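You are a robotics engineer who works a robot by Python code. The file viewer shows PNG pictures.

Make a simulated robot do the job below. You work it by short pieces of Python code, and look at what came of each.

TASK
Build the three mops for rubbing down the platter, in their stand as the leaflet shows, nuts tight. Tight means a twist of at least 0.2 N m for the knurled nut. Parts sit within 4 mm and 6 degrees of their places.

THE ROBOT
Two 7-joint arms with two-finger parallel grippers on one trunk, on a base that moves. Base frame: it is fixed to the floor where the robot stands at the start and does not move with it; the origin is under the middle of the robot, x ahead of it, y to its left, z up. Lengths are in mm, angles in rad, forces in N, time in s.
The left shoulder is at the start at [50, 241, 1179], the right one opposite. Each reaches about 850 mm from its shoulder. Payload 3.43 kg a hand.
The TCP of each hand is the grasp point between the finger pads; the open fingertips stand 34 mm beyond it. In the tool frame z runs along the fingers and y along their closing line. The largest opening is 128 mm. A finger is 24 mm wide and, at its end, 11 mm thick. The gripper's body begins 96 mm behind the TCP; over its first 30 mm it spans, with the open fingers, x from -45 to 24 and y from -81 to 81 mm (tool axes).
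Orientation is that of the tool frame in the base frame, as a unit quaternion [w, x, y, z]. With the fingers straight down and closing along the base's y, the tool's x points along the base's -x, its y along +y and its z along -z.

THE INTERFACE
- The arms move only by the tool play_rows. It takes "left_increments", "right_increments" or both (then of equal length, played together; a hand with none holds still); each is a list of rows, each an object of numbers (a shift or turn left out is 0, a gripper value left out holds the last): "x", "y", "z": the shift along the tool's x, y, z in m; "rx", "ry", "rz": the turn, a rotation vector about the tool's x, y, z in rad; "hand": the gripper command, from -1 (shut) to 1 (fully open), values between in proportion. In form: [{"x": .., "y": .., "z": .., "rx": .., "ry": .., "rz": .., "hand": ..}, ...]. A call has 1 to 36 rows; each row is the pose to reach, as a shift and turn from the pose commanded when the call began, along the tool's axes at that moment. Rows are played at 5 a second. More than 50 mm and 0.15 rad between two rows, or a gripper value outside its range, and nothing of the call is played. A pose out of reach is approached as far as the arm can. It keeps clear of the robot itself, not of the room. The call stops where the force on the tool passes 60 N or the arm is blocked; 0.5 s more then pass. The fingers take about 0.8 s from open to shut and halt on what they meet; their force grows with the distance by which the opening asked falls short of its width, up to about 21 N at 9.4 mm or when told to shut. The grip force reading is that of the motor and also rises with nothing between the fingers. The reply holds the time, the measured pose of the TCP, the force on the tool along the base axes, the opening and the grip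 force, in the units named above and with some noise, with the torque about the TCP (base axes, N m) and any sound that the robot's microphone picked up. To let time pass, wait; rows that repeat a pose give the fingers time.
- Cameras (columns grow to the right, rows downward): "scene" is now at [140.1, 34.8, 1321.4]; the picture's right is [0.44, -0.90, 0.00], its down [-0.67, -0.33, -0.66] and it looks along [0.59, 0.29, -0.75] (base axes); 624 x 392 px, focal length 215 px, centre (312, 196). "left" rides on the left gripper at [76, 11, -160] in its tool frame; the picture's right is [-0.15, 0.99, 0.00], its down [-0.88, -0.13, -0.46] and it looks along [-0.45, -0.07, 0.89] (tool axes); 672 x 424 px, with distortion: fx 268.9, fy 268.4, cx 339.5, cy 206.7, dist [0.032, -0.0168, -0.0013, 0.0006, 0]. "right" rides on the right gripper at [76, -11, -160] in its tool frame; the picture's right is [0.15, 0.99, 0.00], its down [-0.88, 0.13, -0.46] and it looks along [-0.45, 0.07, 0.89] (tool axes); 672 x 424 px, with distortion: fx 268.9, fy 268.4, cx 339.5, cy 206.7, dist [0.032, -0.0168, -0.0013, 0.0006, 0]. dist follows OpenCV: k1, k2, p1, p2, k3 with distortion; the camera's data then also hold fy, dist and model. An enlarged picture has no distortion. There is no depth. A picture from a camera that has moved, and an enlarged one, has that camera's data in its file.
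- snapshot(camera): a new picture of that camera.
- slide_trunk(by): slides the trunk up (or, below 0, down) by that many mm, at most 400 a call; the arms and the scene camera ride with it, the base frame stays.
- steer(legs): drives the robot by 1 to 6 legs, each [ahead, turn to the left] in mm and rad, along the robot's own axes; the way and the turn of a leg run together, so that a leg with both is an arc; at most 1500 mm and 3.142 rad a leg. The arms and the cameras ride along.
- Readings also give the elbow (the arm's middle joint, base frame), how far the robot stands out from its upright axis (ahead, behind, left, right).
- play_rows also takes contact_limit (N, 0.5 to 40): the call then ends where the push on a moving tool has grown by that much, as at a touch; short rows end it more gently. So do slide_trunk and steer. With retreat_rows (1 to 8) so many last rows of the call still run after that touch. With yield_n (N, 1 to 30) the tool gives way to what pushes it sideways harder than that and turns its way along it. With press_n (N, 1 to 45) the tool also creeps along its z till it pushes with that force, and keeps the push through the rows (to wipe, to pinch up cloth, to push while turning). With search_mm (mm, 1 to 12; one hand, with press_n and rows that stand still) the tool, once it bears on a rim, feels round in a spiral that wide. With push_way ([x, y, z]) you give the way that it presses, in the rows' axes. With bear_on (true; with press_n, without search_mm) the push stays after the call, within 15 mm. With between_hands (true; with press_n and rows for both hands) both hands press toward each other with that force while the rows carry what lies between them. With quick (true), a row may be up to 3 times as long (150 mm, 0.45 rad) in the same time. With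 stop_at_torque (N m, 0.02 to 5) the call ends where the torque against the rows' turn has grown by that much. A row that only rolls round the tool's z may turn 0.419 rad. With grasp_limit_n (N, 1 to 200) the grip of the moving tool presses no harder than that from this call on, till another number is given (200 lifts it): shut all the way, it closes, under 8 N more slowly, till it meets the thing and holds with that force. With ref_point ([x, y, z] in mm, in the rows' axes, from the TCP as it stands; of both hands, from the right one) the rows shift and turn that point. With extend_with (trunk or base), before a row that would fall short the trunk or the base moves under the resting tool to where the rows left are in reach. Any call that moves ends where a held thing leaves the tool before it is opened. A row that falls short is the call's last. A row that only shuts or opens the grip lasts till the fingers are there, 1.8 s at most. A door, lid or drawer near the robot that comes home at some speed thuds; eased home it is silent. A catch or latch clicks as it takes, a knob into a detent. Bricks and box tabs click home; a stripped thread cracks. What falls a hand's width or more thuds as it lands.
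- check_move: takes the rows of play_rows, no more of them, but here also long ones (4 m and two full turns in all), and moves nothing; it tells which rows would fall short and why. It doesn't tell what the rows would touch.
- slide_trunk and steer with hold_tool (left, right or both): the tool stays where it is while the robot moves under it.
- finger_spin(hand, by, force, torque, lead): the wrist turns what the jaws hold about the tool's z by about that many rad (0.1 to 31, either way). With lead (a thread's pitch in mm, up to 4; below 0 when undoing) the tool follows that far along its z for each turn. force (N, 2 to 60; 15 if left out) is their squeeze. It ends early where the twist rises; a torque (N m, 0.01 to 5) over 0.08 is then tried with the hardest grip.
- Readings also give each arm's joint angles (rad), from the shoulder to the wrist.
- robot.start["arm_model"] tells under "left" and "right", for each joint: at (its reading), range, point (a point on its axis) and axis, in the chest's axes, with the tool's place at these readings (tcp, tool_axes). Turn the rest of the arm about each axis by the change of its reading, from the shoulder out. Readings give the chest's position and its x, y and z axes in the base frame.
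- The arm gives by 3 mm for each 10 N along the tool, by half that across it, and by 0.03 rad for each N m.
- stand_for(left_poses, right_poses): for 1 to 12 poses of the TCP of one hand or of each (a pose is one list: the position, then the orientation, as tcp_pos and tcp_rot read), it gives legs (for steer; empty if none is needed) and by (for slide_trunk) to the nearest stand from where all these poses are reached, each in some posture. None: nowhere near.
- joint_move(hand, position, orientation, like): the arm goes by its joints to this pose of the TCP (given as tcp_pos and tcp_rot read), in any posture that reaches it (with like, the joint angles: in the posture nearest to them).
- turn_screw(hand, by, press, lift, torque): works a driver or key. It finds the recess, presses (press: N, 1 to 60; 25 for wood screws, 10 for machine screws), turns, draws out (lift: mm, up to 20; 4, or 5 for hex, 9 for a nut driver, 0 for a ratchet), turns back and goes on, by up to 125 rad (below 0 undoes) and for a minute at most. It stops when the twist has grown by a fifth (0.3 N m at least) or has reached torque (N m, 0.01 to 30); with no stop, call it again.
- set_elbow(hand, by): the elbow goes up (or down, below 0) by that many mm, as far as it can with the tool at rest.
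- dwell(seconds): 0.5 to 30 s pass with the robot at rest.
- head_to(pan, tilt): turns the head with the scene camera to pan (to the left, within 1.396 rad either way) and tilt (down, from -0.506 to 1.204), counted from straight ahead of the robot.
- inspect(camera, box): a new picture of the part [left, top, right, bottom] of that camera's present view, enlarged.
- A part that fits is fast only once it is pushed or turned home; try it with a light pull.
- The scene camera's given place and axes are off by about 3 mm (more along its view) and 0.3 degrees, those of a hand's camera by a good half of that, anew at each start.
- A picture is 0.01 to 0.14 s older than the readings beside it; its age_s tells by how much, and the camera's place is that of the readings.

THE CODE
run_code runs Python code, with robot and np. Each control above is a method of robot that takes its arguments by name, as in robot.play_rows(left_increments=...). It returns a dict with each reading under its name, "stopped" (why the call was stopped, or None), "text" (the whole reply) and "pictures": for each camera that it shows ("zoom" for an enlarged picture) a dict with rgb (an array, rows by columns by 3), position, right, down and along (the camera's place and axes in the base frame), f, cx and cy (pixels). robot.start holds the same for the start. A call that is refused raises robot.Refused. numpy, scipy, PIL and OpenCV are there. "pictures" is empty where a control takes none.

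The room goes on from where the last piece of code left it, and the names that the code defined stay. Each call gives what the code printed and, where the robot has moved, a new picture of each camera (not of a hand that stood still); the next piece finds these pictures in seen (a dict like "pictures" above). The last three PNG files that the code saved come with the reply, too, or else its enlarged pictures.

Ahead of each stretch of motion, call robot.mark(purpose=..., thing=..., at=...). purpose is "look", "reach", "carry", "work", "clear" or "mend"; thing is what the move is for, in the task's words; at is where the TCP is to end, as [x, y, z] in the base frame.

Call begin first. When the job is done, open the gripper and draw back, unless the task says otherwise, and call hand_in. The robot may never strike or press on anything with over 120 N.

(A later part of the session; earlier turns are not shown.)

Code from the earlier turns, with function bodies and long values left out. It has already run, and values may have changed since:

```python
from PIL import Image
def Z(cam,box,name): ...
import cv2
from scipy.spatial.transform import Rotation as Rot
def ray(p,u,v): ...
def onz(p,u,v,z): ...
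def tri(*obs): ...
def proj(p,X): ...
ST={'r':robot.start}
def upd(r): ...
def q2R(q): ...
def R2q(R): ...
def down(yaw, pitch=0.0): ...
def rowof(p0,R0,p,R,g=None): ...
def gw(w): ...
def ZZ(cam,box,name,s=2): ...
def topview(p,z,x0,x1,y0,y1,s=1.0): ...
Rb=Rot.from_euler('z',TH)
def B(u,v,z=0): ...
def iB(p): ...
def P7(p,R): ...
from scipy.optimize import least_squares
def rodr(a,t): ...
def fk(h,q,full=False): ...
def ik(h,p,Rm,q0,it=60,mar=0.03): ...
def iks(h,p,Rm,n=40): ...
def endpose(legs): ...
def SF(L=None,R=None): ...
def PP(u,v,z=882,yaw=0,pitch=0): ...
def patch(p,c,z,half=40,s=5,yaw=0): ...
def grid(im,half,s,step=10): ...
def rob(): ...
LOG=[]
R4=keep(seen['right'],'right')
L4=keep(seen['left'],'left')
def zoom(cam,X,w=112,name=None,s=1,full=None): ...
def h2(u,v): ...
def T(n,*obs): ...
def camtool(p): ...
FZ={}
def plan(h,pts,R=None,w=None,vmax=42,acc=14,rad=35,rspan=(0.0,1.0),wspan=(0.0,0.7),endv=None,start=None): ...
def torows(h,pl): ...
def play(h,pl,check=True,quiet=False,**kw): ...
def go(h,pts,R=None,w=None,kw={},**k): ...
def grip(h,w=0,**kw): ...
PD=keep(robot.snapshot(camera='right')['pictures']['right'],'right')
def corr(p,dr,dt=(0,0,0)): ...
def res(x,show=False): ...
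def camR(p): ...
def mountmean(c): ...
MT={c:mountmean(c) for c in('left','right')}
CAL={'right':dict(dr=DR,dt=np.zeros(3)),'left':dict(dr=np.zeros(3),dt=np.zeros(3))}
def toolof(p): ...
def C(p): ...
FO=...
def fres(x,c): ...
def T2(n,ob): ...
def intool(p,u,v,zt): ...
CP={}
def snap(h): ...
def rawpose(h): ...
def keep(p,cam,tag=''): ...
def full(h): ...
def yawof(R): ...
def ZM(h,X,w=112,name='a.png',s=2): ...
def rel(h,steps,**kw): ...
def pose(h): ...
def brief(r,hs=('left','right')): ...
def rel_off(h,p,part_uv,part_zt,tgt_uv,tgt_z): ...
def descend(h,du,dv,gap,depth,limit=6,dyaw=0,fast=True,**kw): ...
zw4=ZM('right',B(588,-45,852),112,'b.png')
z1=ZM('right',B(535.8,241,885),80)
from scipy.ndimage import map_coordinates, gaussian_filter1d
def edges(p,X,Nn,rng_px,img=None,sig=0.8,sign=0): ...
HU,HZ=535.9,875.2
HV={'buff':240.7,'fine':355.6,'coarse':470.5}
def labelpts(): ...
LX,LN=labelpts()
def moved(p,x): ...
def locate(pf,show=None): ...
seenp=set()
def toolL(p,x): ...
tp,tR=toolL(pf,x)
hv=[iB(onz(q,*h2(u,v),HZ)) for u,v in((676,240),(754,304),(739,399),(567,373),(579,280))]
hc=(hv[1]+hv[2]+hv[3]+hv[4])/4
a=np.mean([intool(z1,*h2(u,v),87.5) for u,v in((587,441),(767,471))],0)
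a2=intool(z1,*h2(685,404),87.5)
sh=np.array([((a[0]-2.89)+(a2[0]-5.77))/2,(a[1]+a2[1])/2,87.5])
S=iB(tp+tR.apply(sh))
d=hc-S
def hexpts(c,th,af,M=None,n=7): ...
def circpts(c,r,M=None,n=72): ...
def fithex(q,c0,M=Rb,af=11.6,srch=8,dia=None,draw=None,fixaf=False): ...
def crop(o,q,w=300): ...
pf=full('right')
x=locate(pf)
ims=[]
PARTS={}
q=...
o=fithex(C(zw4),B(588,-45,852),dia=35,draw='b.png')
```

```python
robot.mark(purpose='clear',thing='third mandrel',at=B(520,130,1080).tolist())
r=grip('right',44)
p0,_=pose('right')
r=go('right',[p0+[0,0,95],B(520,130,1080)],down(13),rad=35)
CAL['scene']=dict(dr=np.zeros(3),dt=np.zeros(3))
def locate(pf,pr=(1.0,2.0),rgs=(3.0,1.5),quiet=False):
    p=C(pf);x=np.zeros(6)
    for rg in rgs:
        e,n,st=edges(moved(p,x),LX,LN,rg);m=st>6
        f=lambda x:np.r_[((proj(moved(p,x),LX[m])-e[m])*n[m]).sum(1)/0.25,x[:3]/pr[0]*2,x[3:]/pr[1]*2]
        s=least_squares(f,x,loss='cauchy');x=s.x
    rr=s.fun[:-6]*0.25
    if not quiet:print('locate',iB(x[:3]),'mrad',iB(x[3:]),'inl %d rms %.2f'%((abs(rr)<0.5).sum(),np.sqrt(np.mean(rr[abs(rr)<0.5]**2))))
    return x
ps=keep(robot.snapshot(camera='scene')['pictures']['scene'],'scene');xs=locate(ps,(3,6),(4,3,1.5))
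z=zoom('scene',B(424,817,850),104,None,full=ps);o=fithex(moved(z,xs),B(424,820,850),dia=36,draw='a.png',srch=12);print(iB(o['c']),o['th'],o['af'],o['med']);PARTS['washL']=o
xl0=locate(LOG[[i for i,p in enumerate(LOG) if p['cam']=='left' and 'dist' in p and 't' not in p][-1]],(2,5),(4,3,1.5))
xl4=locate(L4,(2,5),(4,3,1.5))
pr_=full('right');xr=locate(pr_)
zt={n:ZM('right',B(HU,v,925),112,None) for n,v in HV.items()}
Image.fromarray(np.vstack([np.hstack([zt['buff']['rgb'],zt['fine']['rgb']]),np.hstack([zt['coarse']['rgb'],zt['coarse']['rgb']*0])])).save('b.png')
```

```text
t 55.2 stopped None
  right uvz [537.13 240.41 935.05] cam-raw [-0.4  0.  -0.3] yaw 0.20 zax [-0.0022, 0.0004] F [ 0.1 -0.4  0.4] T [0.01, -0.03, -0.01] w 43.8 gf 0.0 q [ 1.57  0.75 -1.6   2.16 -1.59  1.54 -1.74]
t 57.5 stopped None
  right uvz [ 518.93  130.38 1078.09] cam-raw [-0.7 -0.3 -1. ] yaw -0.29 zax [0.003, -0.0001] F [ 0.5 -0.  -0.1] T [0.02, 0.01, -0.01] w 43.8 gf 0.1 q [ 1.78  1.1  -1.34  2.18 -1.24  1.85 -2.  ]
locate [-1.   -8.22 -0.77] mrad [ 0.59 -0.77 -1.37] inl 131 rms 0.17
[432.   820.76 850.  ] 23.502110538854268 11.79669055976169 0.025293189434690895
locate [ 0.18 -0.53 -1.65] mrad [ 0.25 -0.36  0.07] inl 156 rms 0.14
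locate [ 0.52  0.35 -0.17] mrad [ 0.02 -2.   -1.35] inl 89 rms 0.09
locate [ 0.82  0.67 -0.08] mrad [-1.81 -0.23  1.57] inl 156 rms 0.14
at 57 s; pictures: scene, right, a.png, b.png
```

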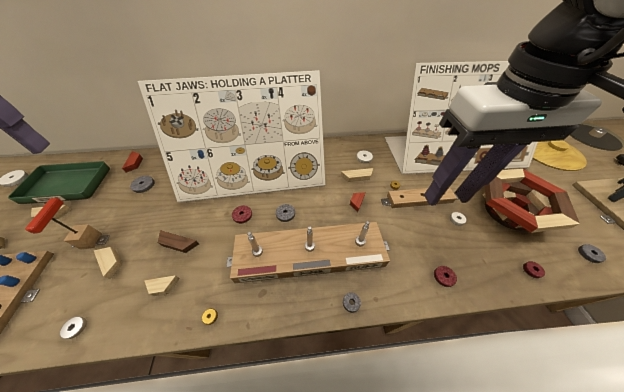

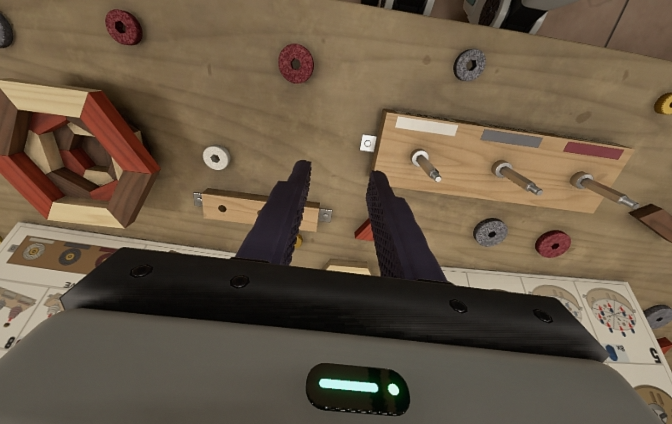

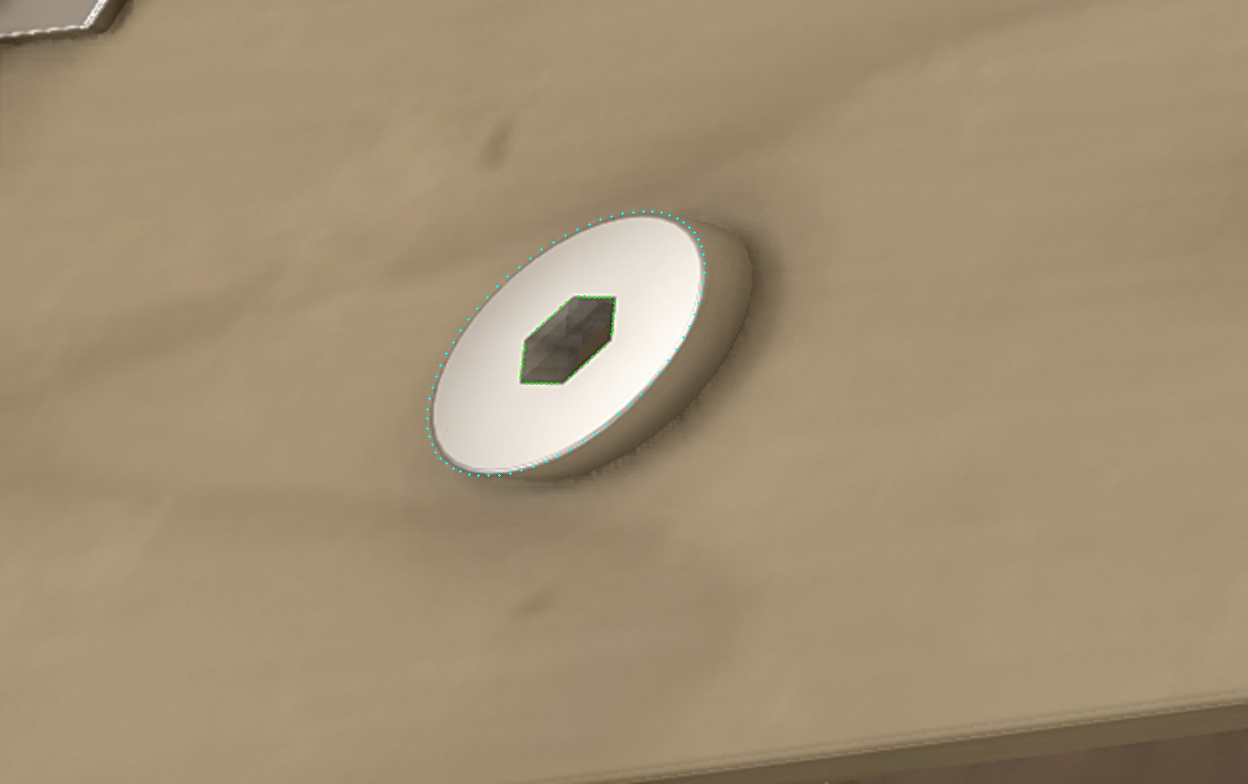

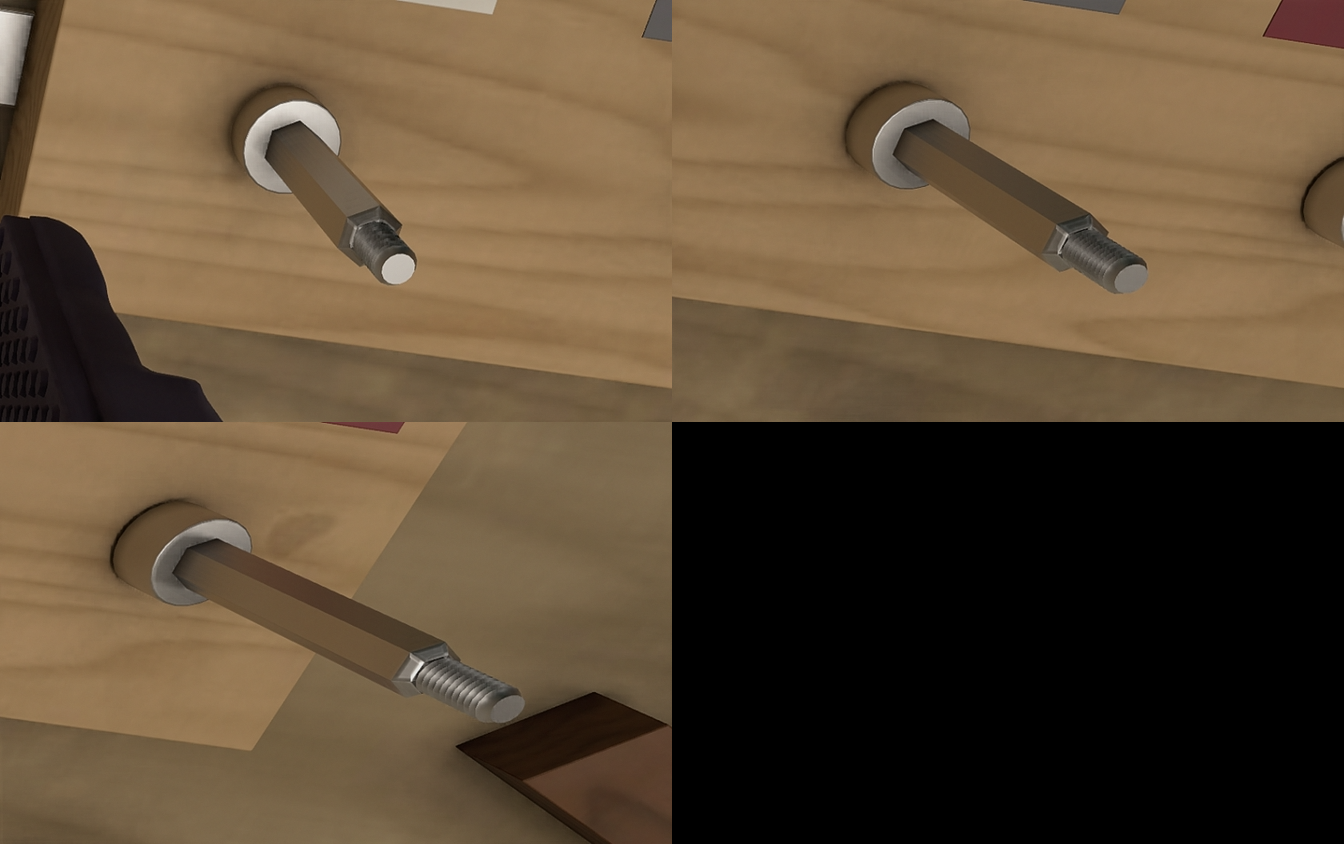

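```python
print(ST['r']['chest position'],ST['r']['chest axes'],rob())
def onaxis(q,u,v,c):
    o,d=ray(q,u,v);A=np.c_[d,-np.array([0,0,1.])];t=np.linalg.lstsq(A,c-o,rcond=None)[0];return iB(o+d*t[0])
for n,tip,hv_,hb in(('buff',(398,269),(380,206),(300,121)),('fine',(458,278),(417,215),(261,119)),('coarse',(508,287),(445,220),(217,117))):
    q=moved(C(zt[n]),xr);print(n,onaxis(q,*tip,B(HU,HV[n],0)),onaxis(q,*hv_,B(HU-6.35,HV[n],0)),onaxis(q,*hb,B(HU-6.35,HV[n],0)))
# left mount from the fingertips
FO['left']=[(FZ['left',-1],128,-1,1,307,130),(FZ['left',-1],128,-1,-1,357,291),(FZ['left',1],128,1,1,351,125),(FZ['left',1],128,1,-1,352,302)]
s=least_squares(lambda x:fres(np.r_[x,0.65,11.83],'left'),[0,0,0]);print(s.x,s.fun,MT['left'][1].apply(s.x),MT['left'][0]+MT['left'][1].apply(s.x))
def chest(p):
    r=ST['r'];A=np.array(r['chest axes']);return A@(np.array(p)-r['chest position'])
def chestR(R):return np.array(ST['r']['chest axes'])@R.as_matrix()
qL=np.array(ST['r']['left_joint angles'])
tg=B(432,821,935)
for q in sorted(iks('left',chest(tg),chestR(down(13+23.5)),60),key=lambda q:q[0]):
    if q[5]>0 or q[2]>0 or q[0]<0: continue
    A=np.array(ST['r']['chest axes']);P=np.array([iB(A.T@fk('left',qL+(q-qL)*s)[0]+ST['r']['chest position']) for s in np.linspace(0,1,11)])
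    print(q,fk('left',q,True)[2][3].round(),P.min(0).round(),P.max(0).round())
print(P.round())
```

```text
[89.1, 418.6, 1187.2] [[0.9754, 0.2205, 0.0], [-0.2205, 0.9754, 0.0], [0.0, 0.0001, 1.0]] (np.float64(181.4153716550663), np.float64(385.2647309672326), np.float64(-0.5095200661480543))
buff [535.47 241.03 961.87] [529.19 240.96 945.46] [529.37 240.83 889.77]
fine [535.37 355.81 961.66] [529.44 355.64 945.29] [529.36 355.67 889.36]
coarse [535.63 470.57 962.39] [529.51 470.51 945.4 ] [529.87 470.42 889.56]
[-0.48 -0.79  0.77] [-0.47 -1.23  0.69  0.88 -0.03 -0.06 -0.16  0.46] [ 0.43 -0.42  1.04] [  74.87   11.13 -158.58]
[ 0.15  2.27 -0.69  2.33  1.87 -0.79  0.74] [ 37. 486. 191.] [432. 816. 935.] [ 623.  861. 1152.]
[ 0.31  2.16 -0.75  2.33  1.78 -0.94  0.79] [ 15. 506. 158.] [432. 816. 935.] [ 623.  874. 1152.]
[ 0.36  2.13 -0.77  2.33  1.76 -0.98  0.8 ] [  9. 511. 148.] [432. 816. 935.] [ 623.  878. 1152.]
[ 0.68  2.   -0.96  2.33  1.66 -1.18  0.84] [-13. 530.  97.] [432. 816. 935.] [ 623.  898. 1152.]
[ 0.85  1.96 -1.08  2.33  1.63 -1.26  0.84] [-20. 535.  74.] [432. 816. 935.] [ 623.  908. 1152.]
[ 1.08  1.92 -1.25  2.33  1.59 -1.36  0.85] [-26. 539.  47.] [432. 816. 935.] [ 623.  920. 1152.]
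[ 1.16  1.91 -1.31  2.33  1.58 -1.39  0.85] [-27. 540.  39.] [432. 816. 935.] [ 623.  924. 1152.]
[ 2.2   1.97 -2.11  2.33  1.43 -1.76  0.82] [-30. 533. -71.] [388. 816. 935.] [ 623.  969. 1162.]
[ 2.56  2.1  -2.34  2.33  1.34 -1.97  0.78] [ -18.  516. -129.] [344. 816. 935.] [ 623.  989. 1177.]
[ 2.57  2.11 -2.35  2.33  1.33 -1.98  0.78] [ -17.  515. -130.] [343. 816. 935.] [ 623.  990. 1177.]
[[ 623.  816. 1152.]
 [ 571.  882. 1172.]
 [ 510.  935. 1177.]
 [ 448.  972. 1163.]
 [ 395.  990. 1131.]
 [ 358.  989. 1086.]
 [ 343.  972. 1037.]
 [ 347.  943.  992.]
 [ 367.  905.  958.]
 [ 398.  863.  939.]
 [ 432.  821.  935.]]
at 57 s; pictures: none, as the robot has not moved
```

```python
CAL['left']['dt']=s.x.copy()
print('Thandle',iB(tri((moved(ps,xs),32,224),(C(L4),395,99))[0]),iB(tri((moved(ps,xs),52,201),(C(L4),397,155))[0]))
tg=B(432,821,945);Rg=down(13+23.5)
q,e=ik('left',chest(tg),chestR(Rg),[1.08,1.92,-1.25,2.33,1.59,-1.36,0.85]);print(q,e)
A=np.array(ST['r']['chest axes']);P=np.array([iB(A.T@fk('left',qL+(q-qL)*s)[0]+ST['r']['chest position']) for s in np.linspace(0,1,11)]);print(P.round())
```

```text
Thandle [591.39 885.35 968.65] [655.8  887.31 964.41]
[ 1.1   1.93 -1.22  2.33  1.62 -1.39  0.84] 0.0009403239470801043
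[[ 623.  816. 1152.]
 [ 597.  850. 1144.]
 [ 569.  878. 1132.]
 [ 542.  899. 1114.]
 [ 515.  912. 1093.]
 [ 492.  916. 1068.]
 [ 472.  912. 1041.]
 [ 456.  899. 1013.]
 [ 445.  879.  987.]
 [ 437.  853.  964.]
 [ 432.  821.  945.]]
at 57 s; pictures: none, as the robot has not moved
```

```python
robot.mark(purpose='reach',thing='left washer',at=B(432,821,876).tolist())
r=upd(robot.joint_move(hand='left',position=tg.tolist(),orientation=R2q(Rg),like=q.tolist()));brief(r,('left',));print(r['text'][-300:])
z=ZM('left',B(432,821,850),112,None);o=fithex(C(z),B(432,821,850),dia=36,af=11.9,draw='a.png');print(iB(o['c']),o['th'],o['af'],o['med']);zwl=z
```

```text
t 60.8 stopped None
  left uvz [431.64 821.11 945.43] cam-raw [-1.3  0.8  0.3] yaw 23.48 zax [0.0012, 0.0005] F [-0.4 -0.   0. ] T [-0.03, 0.01, 0.0] w 127.9 gf 0.1 q [ 1.05  1.94 -1.19  2.33  1.63 -1.37  0.84]
.2, 1225.2]
trunk travel left (down, up): [-357.0, 44.0]
robot x, y, heading: [90.1, 416.2, 0.218]
stands out: [385.0, 280.0, 601.0, 572.0]
chest position: [88.9, 419.6, 1187.0]
chest axes: [[0.9754, 0.2205, 0.0001], [-0.2205, 0.9754, -0.0001], [-0.0001, 0.0001, 1.0]]
head pan, tilt: [-0.099, 0.899]
[433.8  821.27 850.  ] 23.652087998921424 11.78153973618206 0.009629491274411338
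at 61 s; pictures: scene, left, a.png
```

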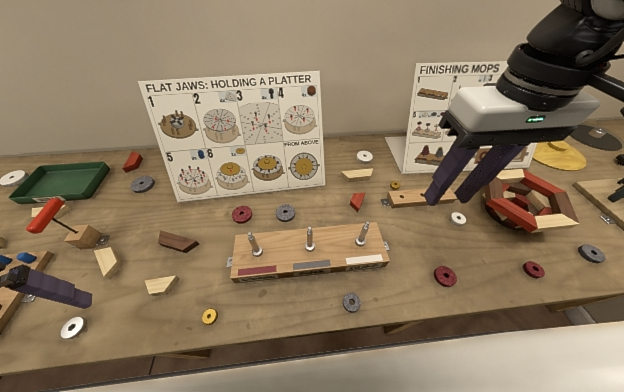

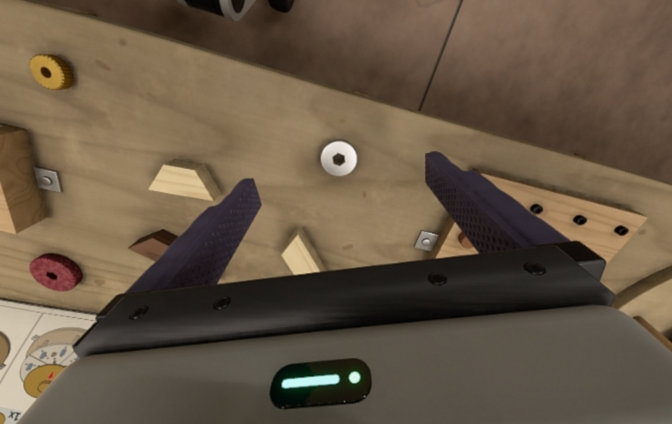

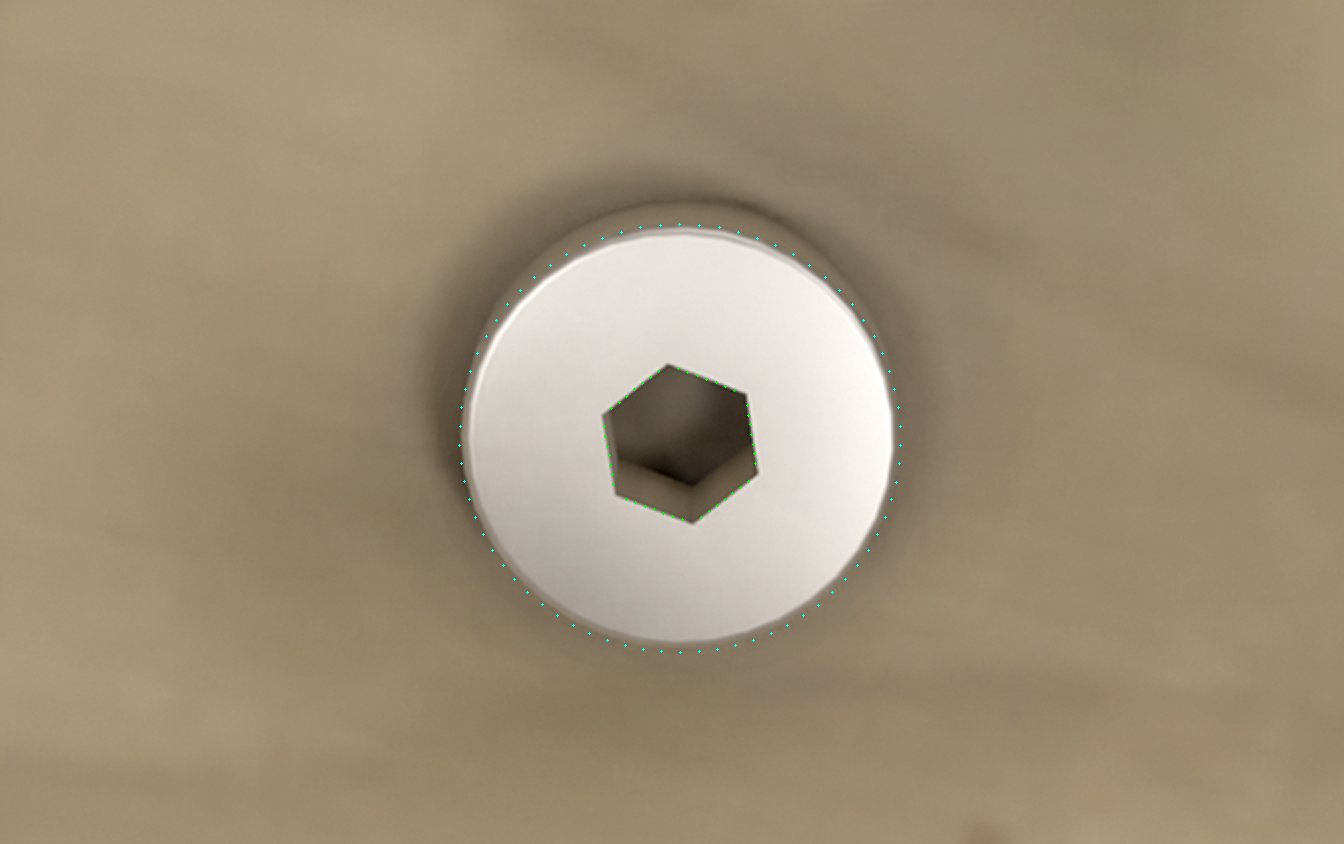

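```python
def reach_down(h,o,zt,w,R=None,along=0.0):
    """from a hover straight to the grasp; o['c'] is in the frame of the present camera pose"""
    p0,R0=pose(h);pc=CP[h][1][0];R=R0 if R is None else R
    tg=np.r_[(o['c']-pc+p0)[:2],zt]
    return go(h,[tg+[0,0,min(30,(p0[2]-zt)*0.5)],tg],R,w=w,vmax=22,acc=9,rad=15,rspan=(0,0.6))
r=reach_down('left',o,876,56)
z=ZM('left',B(433,821,850),112,None);o2=fithex(C(z),B(433,821,850),dia=36,af=11.9,draw='a.png');print(iB(o2['c']),o2['th'],o2['af'],iB(CP['left'][1][0]))
```

```text
t 62.4 stopped None
  left uvz [433.52 821.1  875.1 ] cam-raw [ 0.1 -0.3  0.8] yaw 23.45 zax [-0.0015, -0.0002] F [0.1 1.  0.5] T [-0.01, 0.01, 0.01] w 55.5 gf 0.0 q [ 0.93  1.85 -1.34  2.29  1.44 -1.17  0.9 ]
[433.66 814.23 850.  ] -4.2065483009502 11.900049886331093 [433.59 820.96 875.49]
at 62 s; pictures: scene, left, a.png
```

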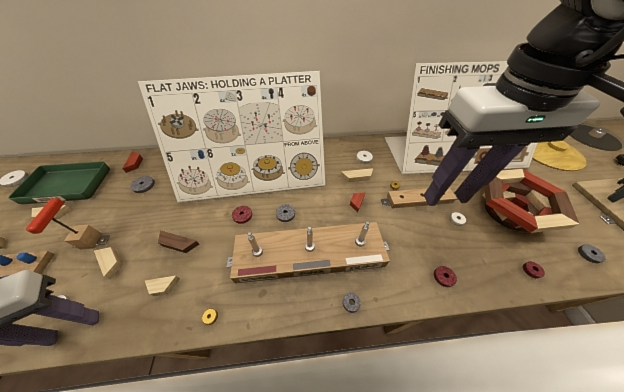

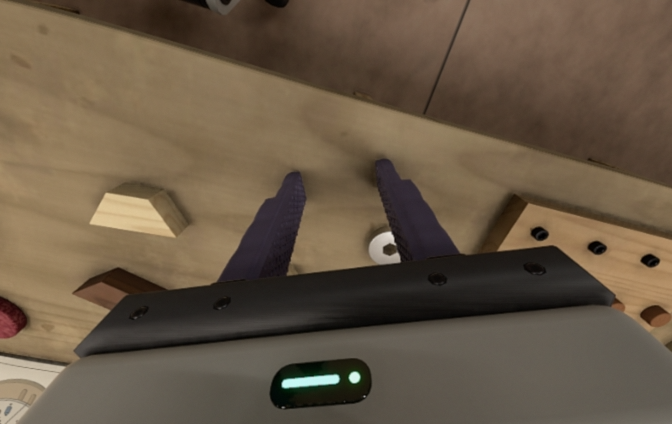

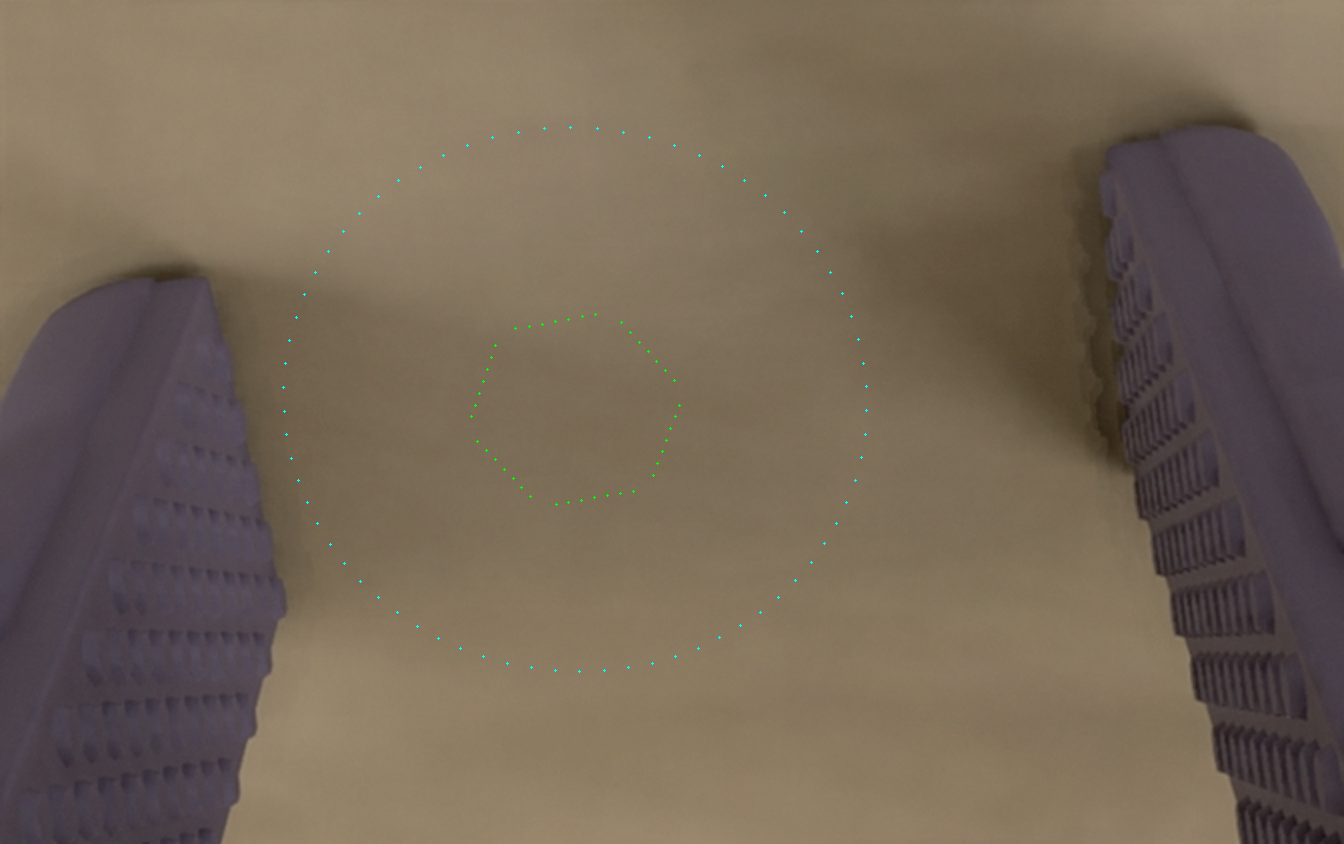

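```python
print(r['text'][-200:])
pf=full('left');c=onz(C(pf),389,248,850);print(iB(c))
z=ZM('left',c,112,None);o=fithex(C(z),c,dia=36,af=11.9,draw='a.png');print(iB(o['c']),o['th'],o['af'],o['med'])
ZM('scene',c,104,'b.png');
```

```text
16.2, 0.218]
stands out: [385.0, 280.0, 606.0, 572.0]
chest position: [89.0, 419.5, 1187.1]
chest axes: [[0.9754, 0.2205, 0.0], [-0.2205, 0.9754, 0.0], [0.0, 0.0, 1.0]]
head pan, tilt: [-0.099, 0.899]
[478.03 875.32 850.  ]
[479.36 876.37 850.  ] 19.42963052744465 11.764951704004053 0.01211538765752088
at 62 s; pictures: a.png, b.png
```

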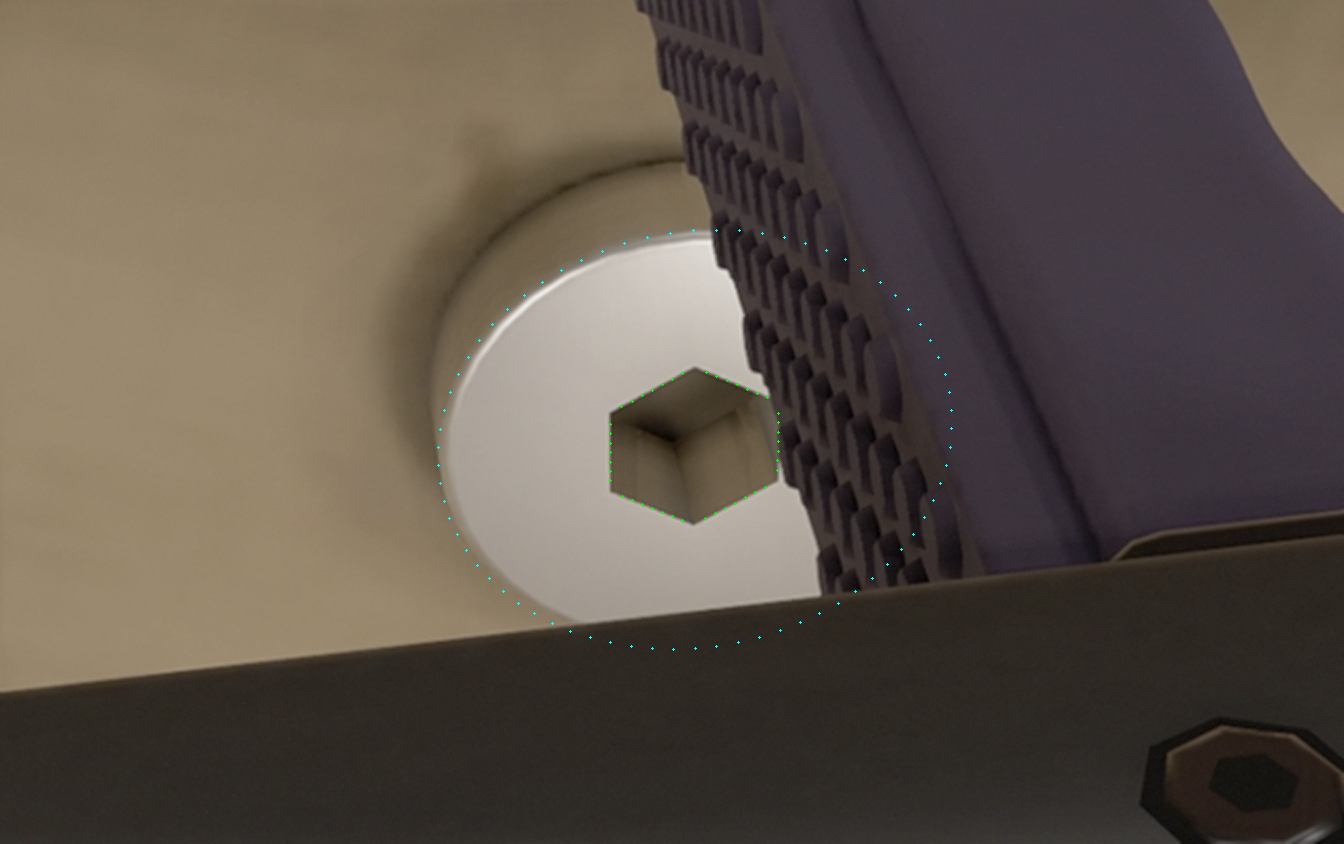

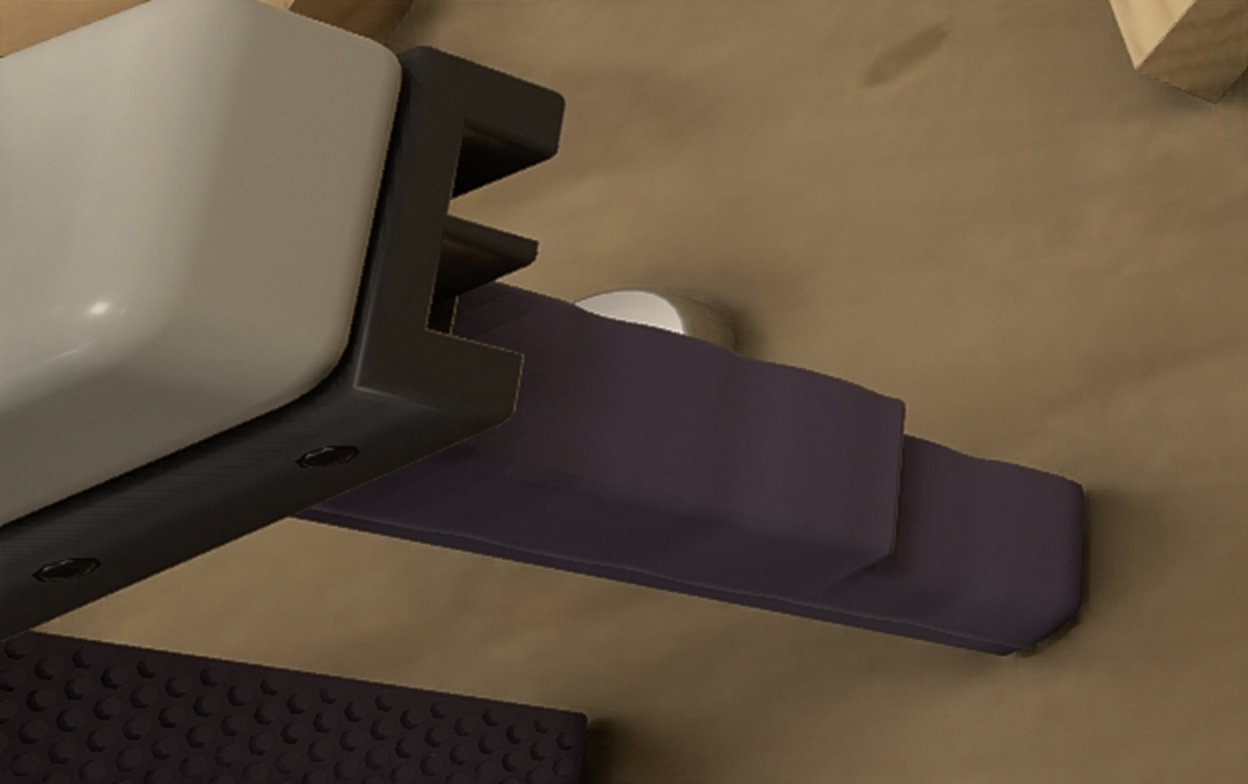

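```python
pl=[p for p in LOG if p['cam']=='left' and 'dist' in p and p.get('t')==60.8][0]
print([iB(onz(C(pl),u,v,843)) for u,v in((415,233),(417,251),(436,232),(436,250))],iB(onz(C(pl),483,174,860)),iB(onz(C(pl),441,252,860)))
print([iB(onz(C(pl),u,v,858)) for u,v in((300,228),(283,256),(318,268))])
Image.fromarray(topview(C(L4),845,250,650,700,1150,2)).save('b.png')
```

```text
[array([497.5 , 928.75, 843.  ]), array([520.55, 940.7 , 843.  ]), array([490.03, 951.25, 843.  ]), array([513.34, 961.72, 843.  ])] [409.5  957.03 860.  ] [504.26 957.75 860.  ]
[array([515.43, 800.2 , 858.  ]), array([557.05, 788.86, 858.  ]), array([563.75, 831.06, 858.  ])]
at 62 s; pictures: b.png
```

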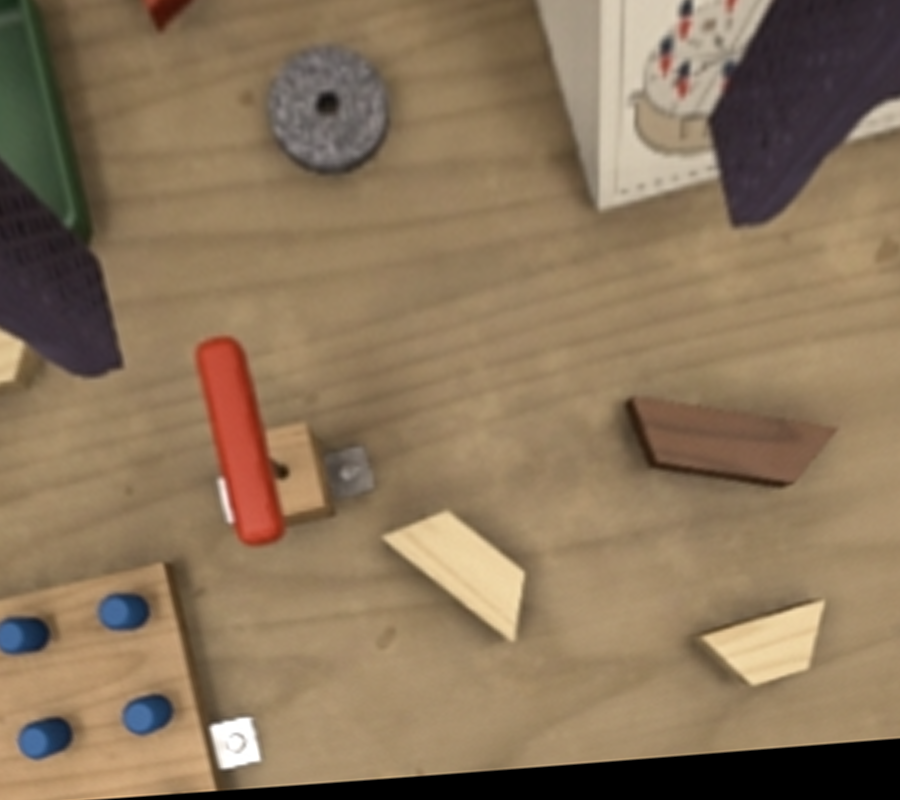

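```python
p0,R0=pose('left');pc=CP['left'][1][0];tg=np.r_[(o['c']-pc+p0)[:2],876]
robot.mark(purpose='mend',thing='left washer',at=tg.tolist())
r=go('left',[p0+[0,0,28],tg+[0,0,28],tg],down(13+o['th']),w=56,vmax=25,acc=9,rad=[14,10],rspan=(0.1,0.7))
z=ZM('left',tg-[0,0,26],112,None);o2=fithex(C(z),tg-[0,0,26],dia=36,af=11.9,draw='a.png');print(iB(o2['c']),o2['th'],o2['af'],iB(CP['left'][1][0]))
```

```text
t 64.4 stopped None
  left uvz [479.8  876.99 876.51] cam-raw [-0.5  0.4  0.8] yaw 19.78 zax [0.0017, -0.0034] F [-0.7 -0.2  0.5] T [0.02, -0.02, 0.03] w 55.5 gf 0.0 q [ 0.93  1.76 -1.27  2.02  1.53 -1.22  0.63]
[479.97 876.48 850.  ] 19.570377584587703 11.799703158478376 [479.56 877.2  876.93]
at 64 s; pictures: scene, left, a.png
```

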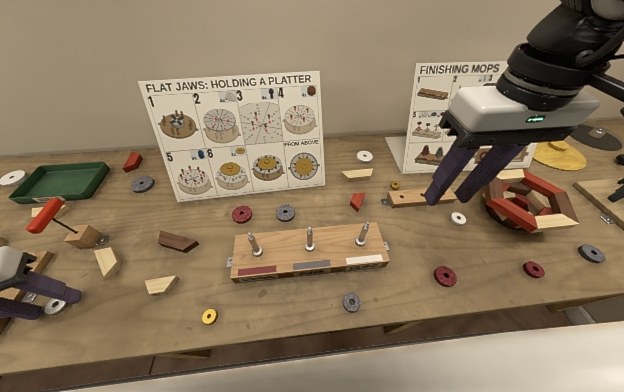

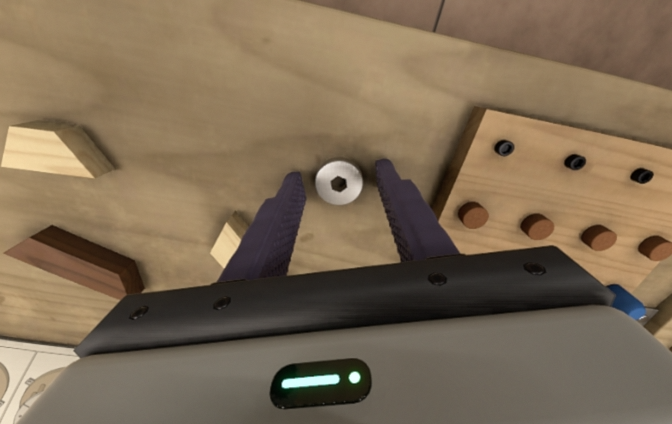

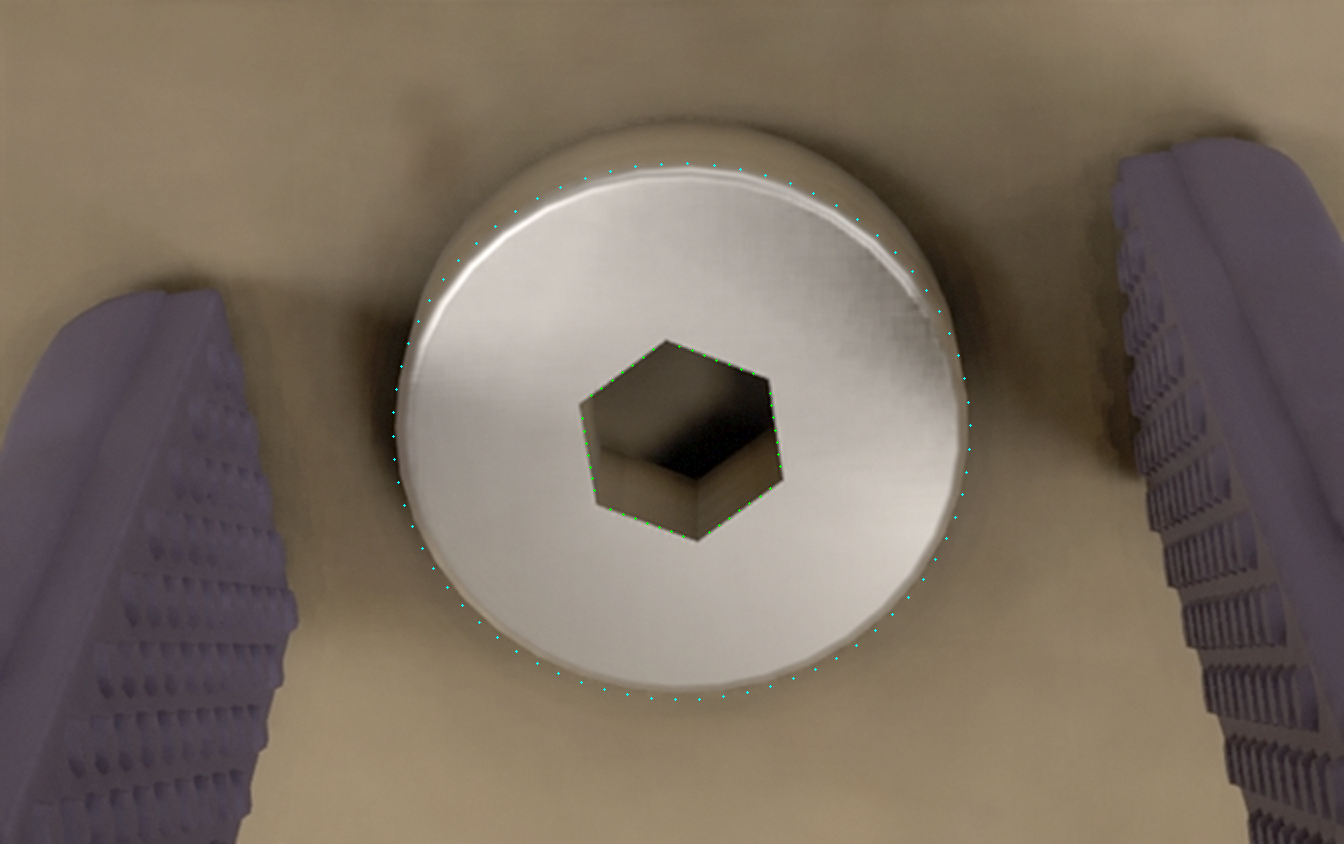

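```python
TIP={'buff':(535.6,240.9),'fine':(535.6,355.7),'coarse':(535.7,470.5)};ZTIP=962.0;ZCOL=889.5;ZT=840.0
HELD={}
def inhand(h,draw='a.png'):
    """hex of the held part in the tool frame"""
    H=HELD[h];pf=full(h);tp,tR=toolof(pf);M=tR*H['M'];c0=tp+tR.apply(H['c'])
    z=zoom(h,c0,112,None,full=pf);tp,tR=toolof(z)
    o=fithex(C(z),c0,M=M,af=11.85,dia=H['dia'],draw=draw,srch=6)
    ct=tR.inv().apply(o['c']-tp);print('in hand',ct,'hex %.1f af %.2f med %.3f'%(o['th'],o['af'],o['med']))
    H['c']=ct;H['th']=o['th'];return o
def take(h,dia,thick,name,zt=None,draw='a.png'):
    p0,R0=pose(h);r=grip(h);p1,R1=pose(h);p=(p0+p1)/2
    zt=ZT if zt is None else zt
    M=R1.inv()*Rot.from_euler('z',yawof(R1),degrees=True)      # part's axes (z up) in the tool frame
    c=R1.inv().apply(np.r_[PICK[h][:2],zt+thick]-np.r_[PICK['tp'][:2],p[2]])
    HELD[h]=dict(dia=dia,thick=thick,name=name,M=M,c=c);return inhand(h,draw)
def over(h,m,gap=12,k=0):
    """tool pose that puts the held part over mandrel m"""
    H=HELD[h];R=Rot.from_euler('z',13-H['th']+60*k,degrees=True)*H['M'].inv()
    return B(*TIP[m],ZTIP+gap+H['thick'])-R.apply(H['c']),R
PICK={'left':o2['c'],'tp':CP['left'][1][0]}
robot.mark(purpose='reach',thing='left washer',at=tg.tolist())
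o=take('left',36,10,'washer',draw='b.png')
tg,Rg=over('left','coarse');p0,_=pose('left')
robot.mark(purpose='carry',thing='left washer',at=tg.tolist())
r=go('left',[np.r_[p0[:2],960],B(500,760,1020),tg+B(0,30,12),tg],Rg,rad=[50,60,12],rspan=(0.1,0.85))
o=inhand('left');x=locate(full('left'),(1.5,4));tp,tR=toolL(full('left'),x);print(iB(tp),yawof(tR)-13,iB(tR.as_matrix()[:,2]))
print('part',iB(tp+tR.apply(HELD['left']['c'])))
ZM('scene',B(535.6,470.5,960),70,'c.png');
```

```text
t 65.6 stopped None
  left uvz [479.68 877.21 876.22] cam-raw [-0.5  0.8  0.2] yaw 19.34 zax [0.0023, -0.0018] F [ 0.6 -0.1 -0.7] T [0.0, 0.01, 0.01] w 34.5 gf 20.4 q [ 0.93  1.76 -1.27  2.02  1.53 -1.22  0.62]
in hand [-0.04 -0.09 26.37] hex 0.2 af 11.77 med 0.009
t 69.1 stopped None
  left uvz [ 537.17  469.51 1008.99] cam-raw [-0.9 -0.2  0.6] yaw 0.04 zax [0.0053, -0.0004] F [ 0.5 -0.   0.6] T [-0.01, 0.02, -0.01] w 34.5 gf 21.2 q [ 1.62  0.52 -1.41  2.06  1.69 -1.72  1.55]
in hand [-6.69 -4.45 26.39] hex 0.2 af 11.87 med 0.002
locate [ 0.3  -0.35 -1.31] mrad [ 0.02 -0.27 -1.3 ] inl 156 rms 0.08
[ 537.06  468.98 1007.99] 0.032463177053033476 [ 0.01 -0.   -1.  ]
part [543.93 464.53 981.65]
at 69 s; pictures: scene, left, b.png, a.png, c.png
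```

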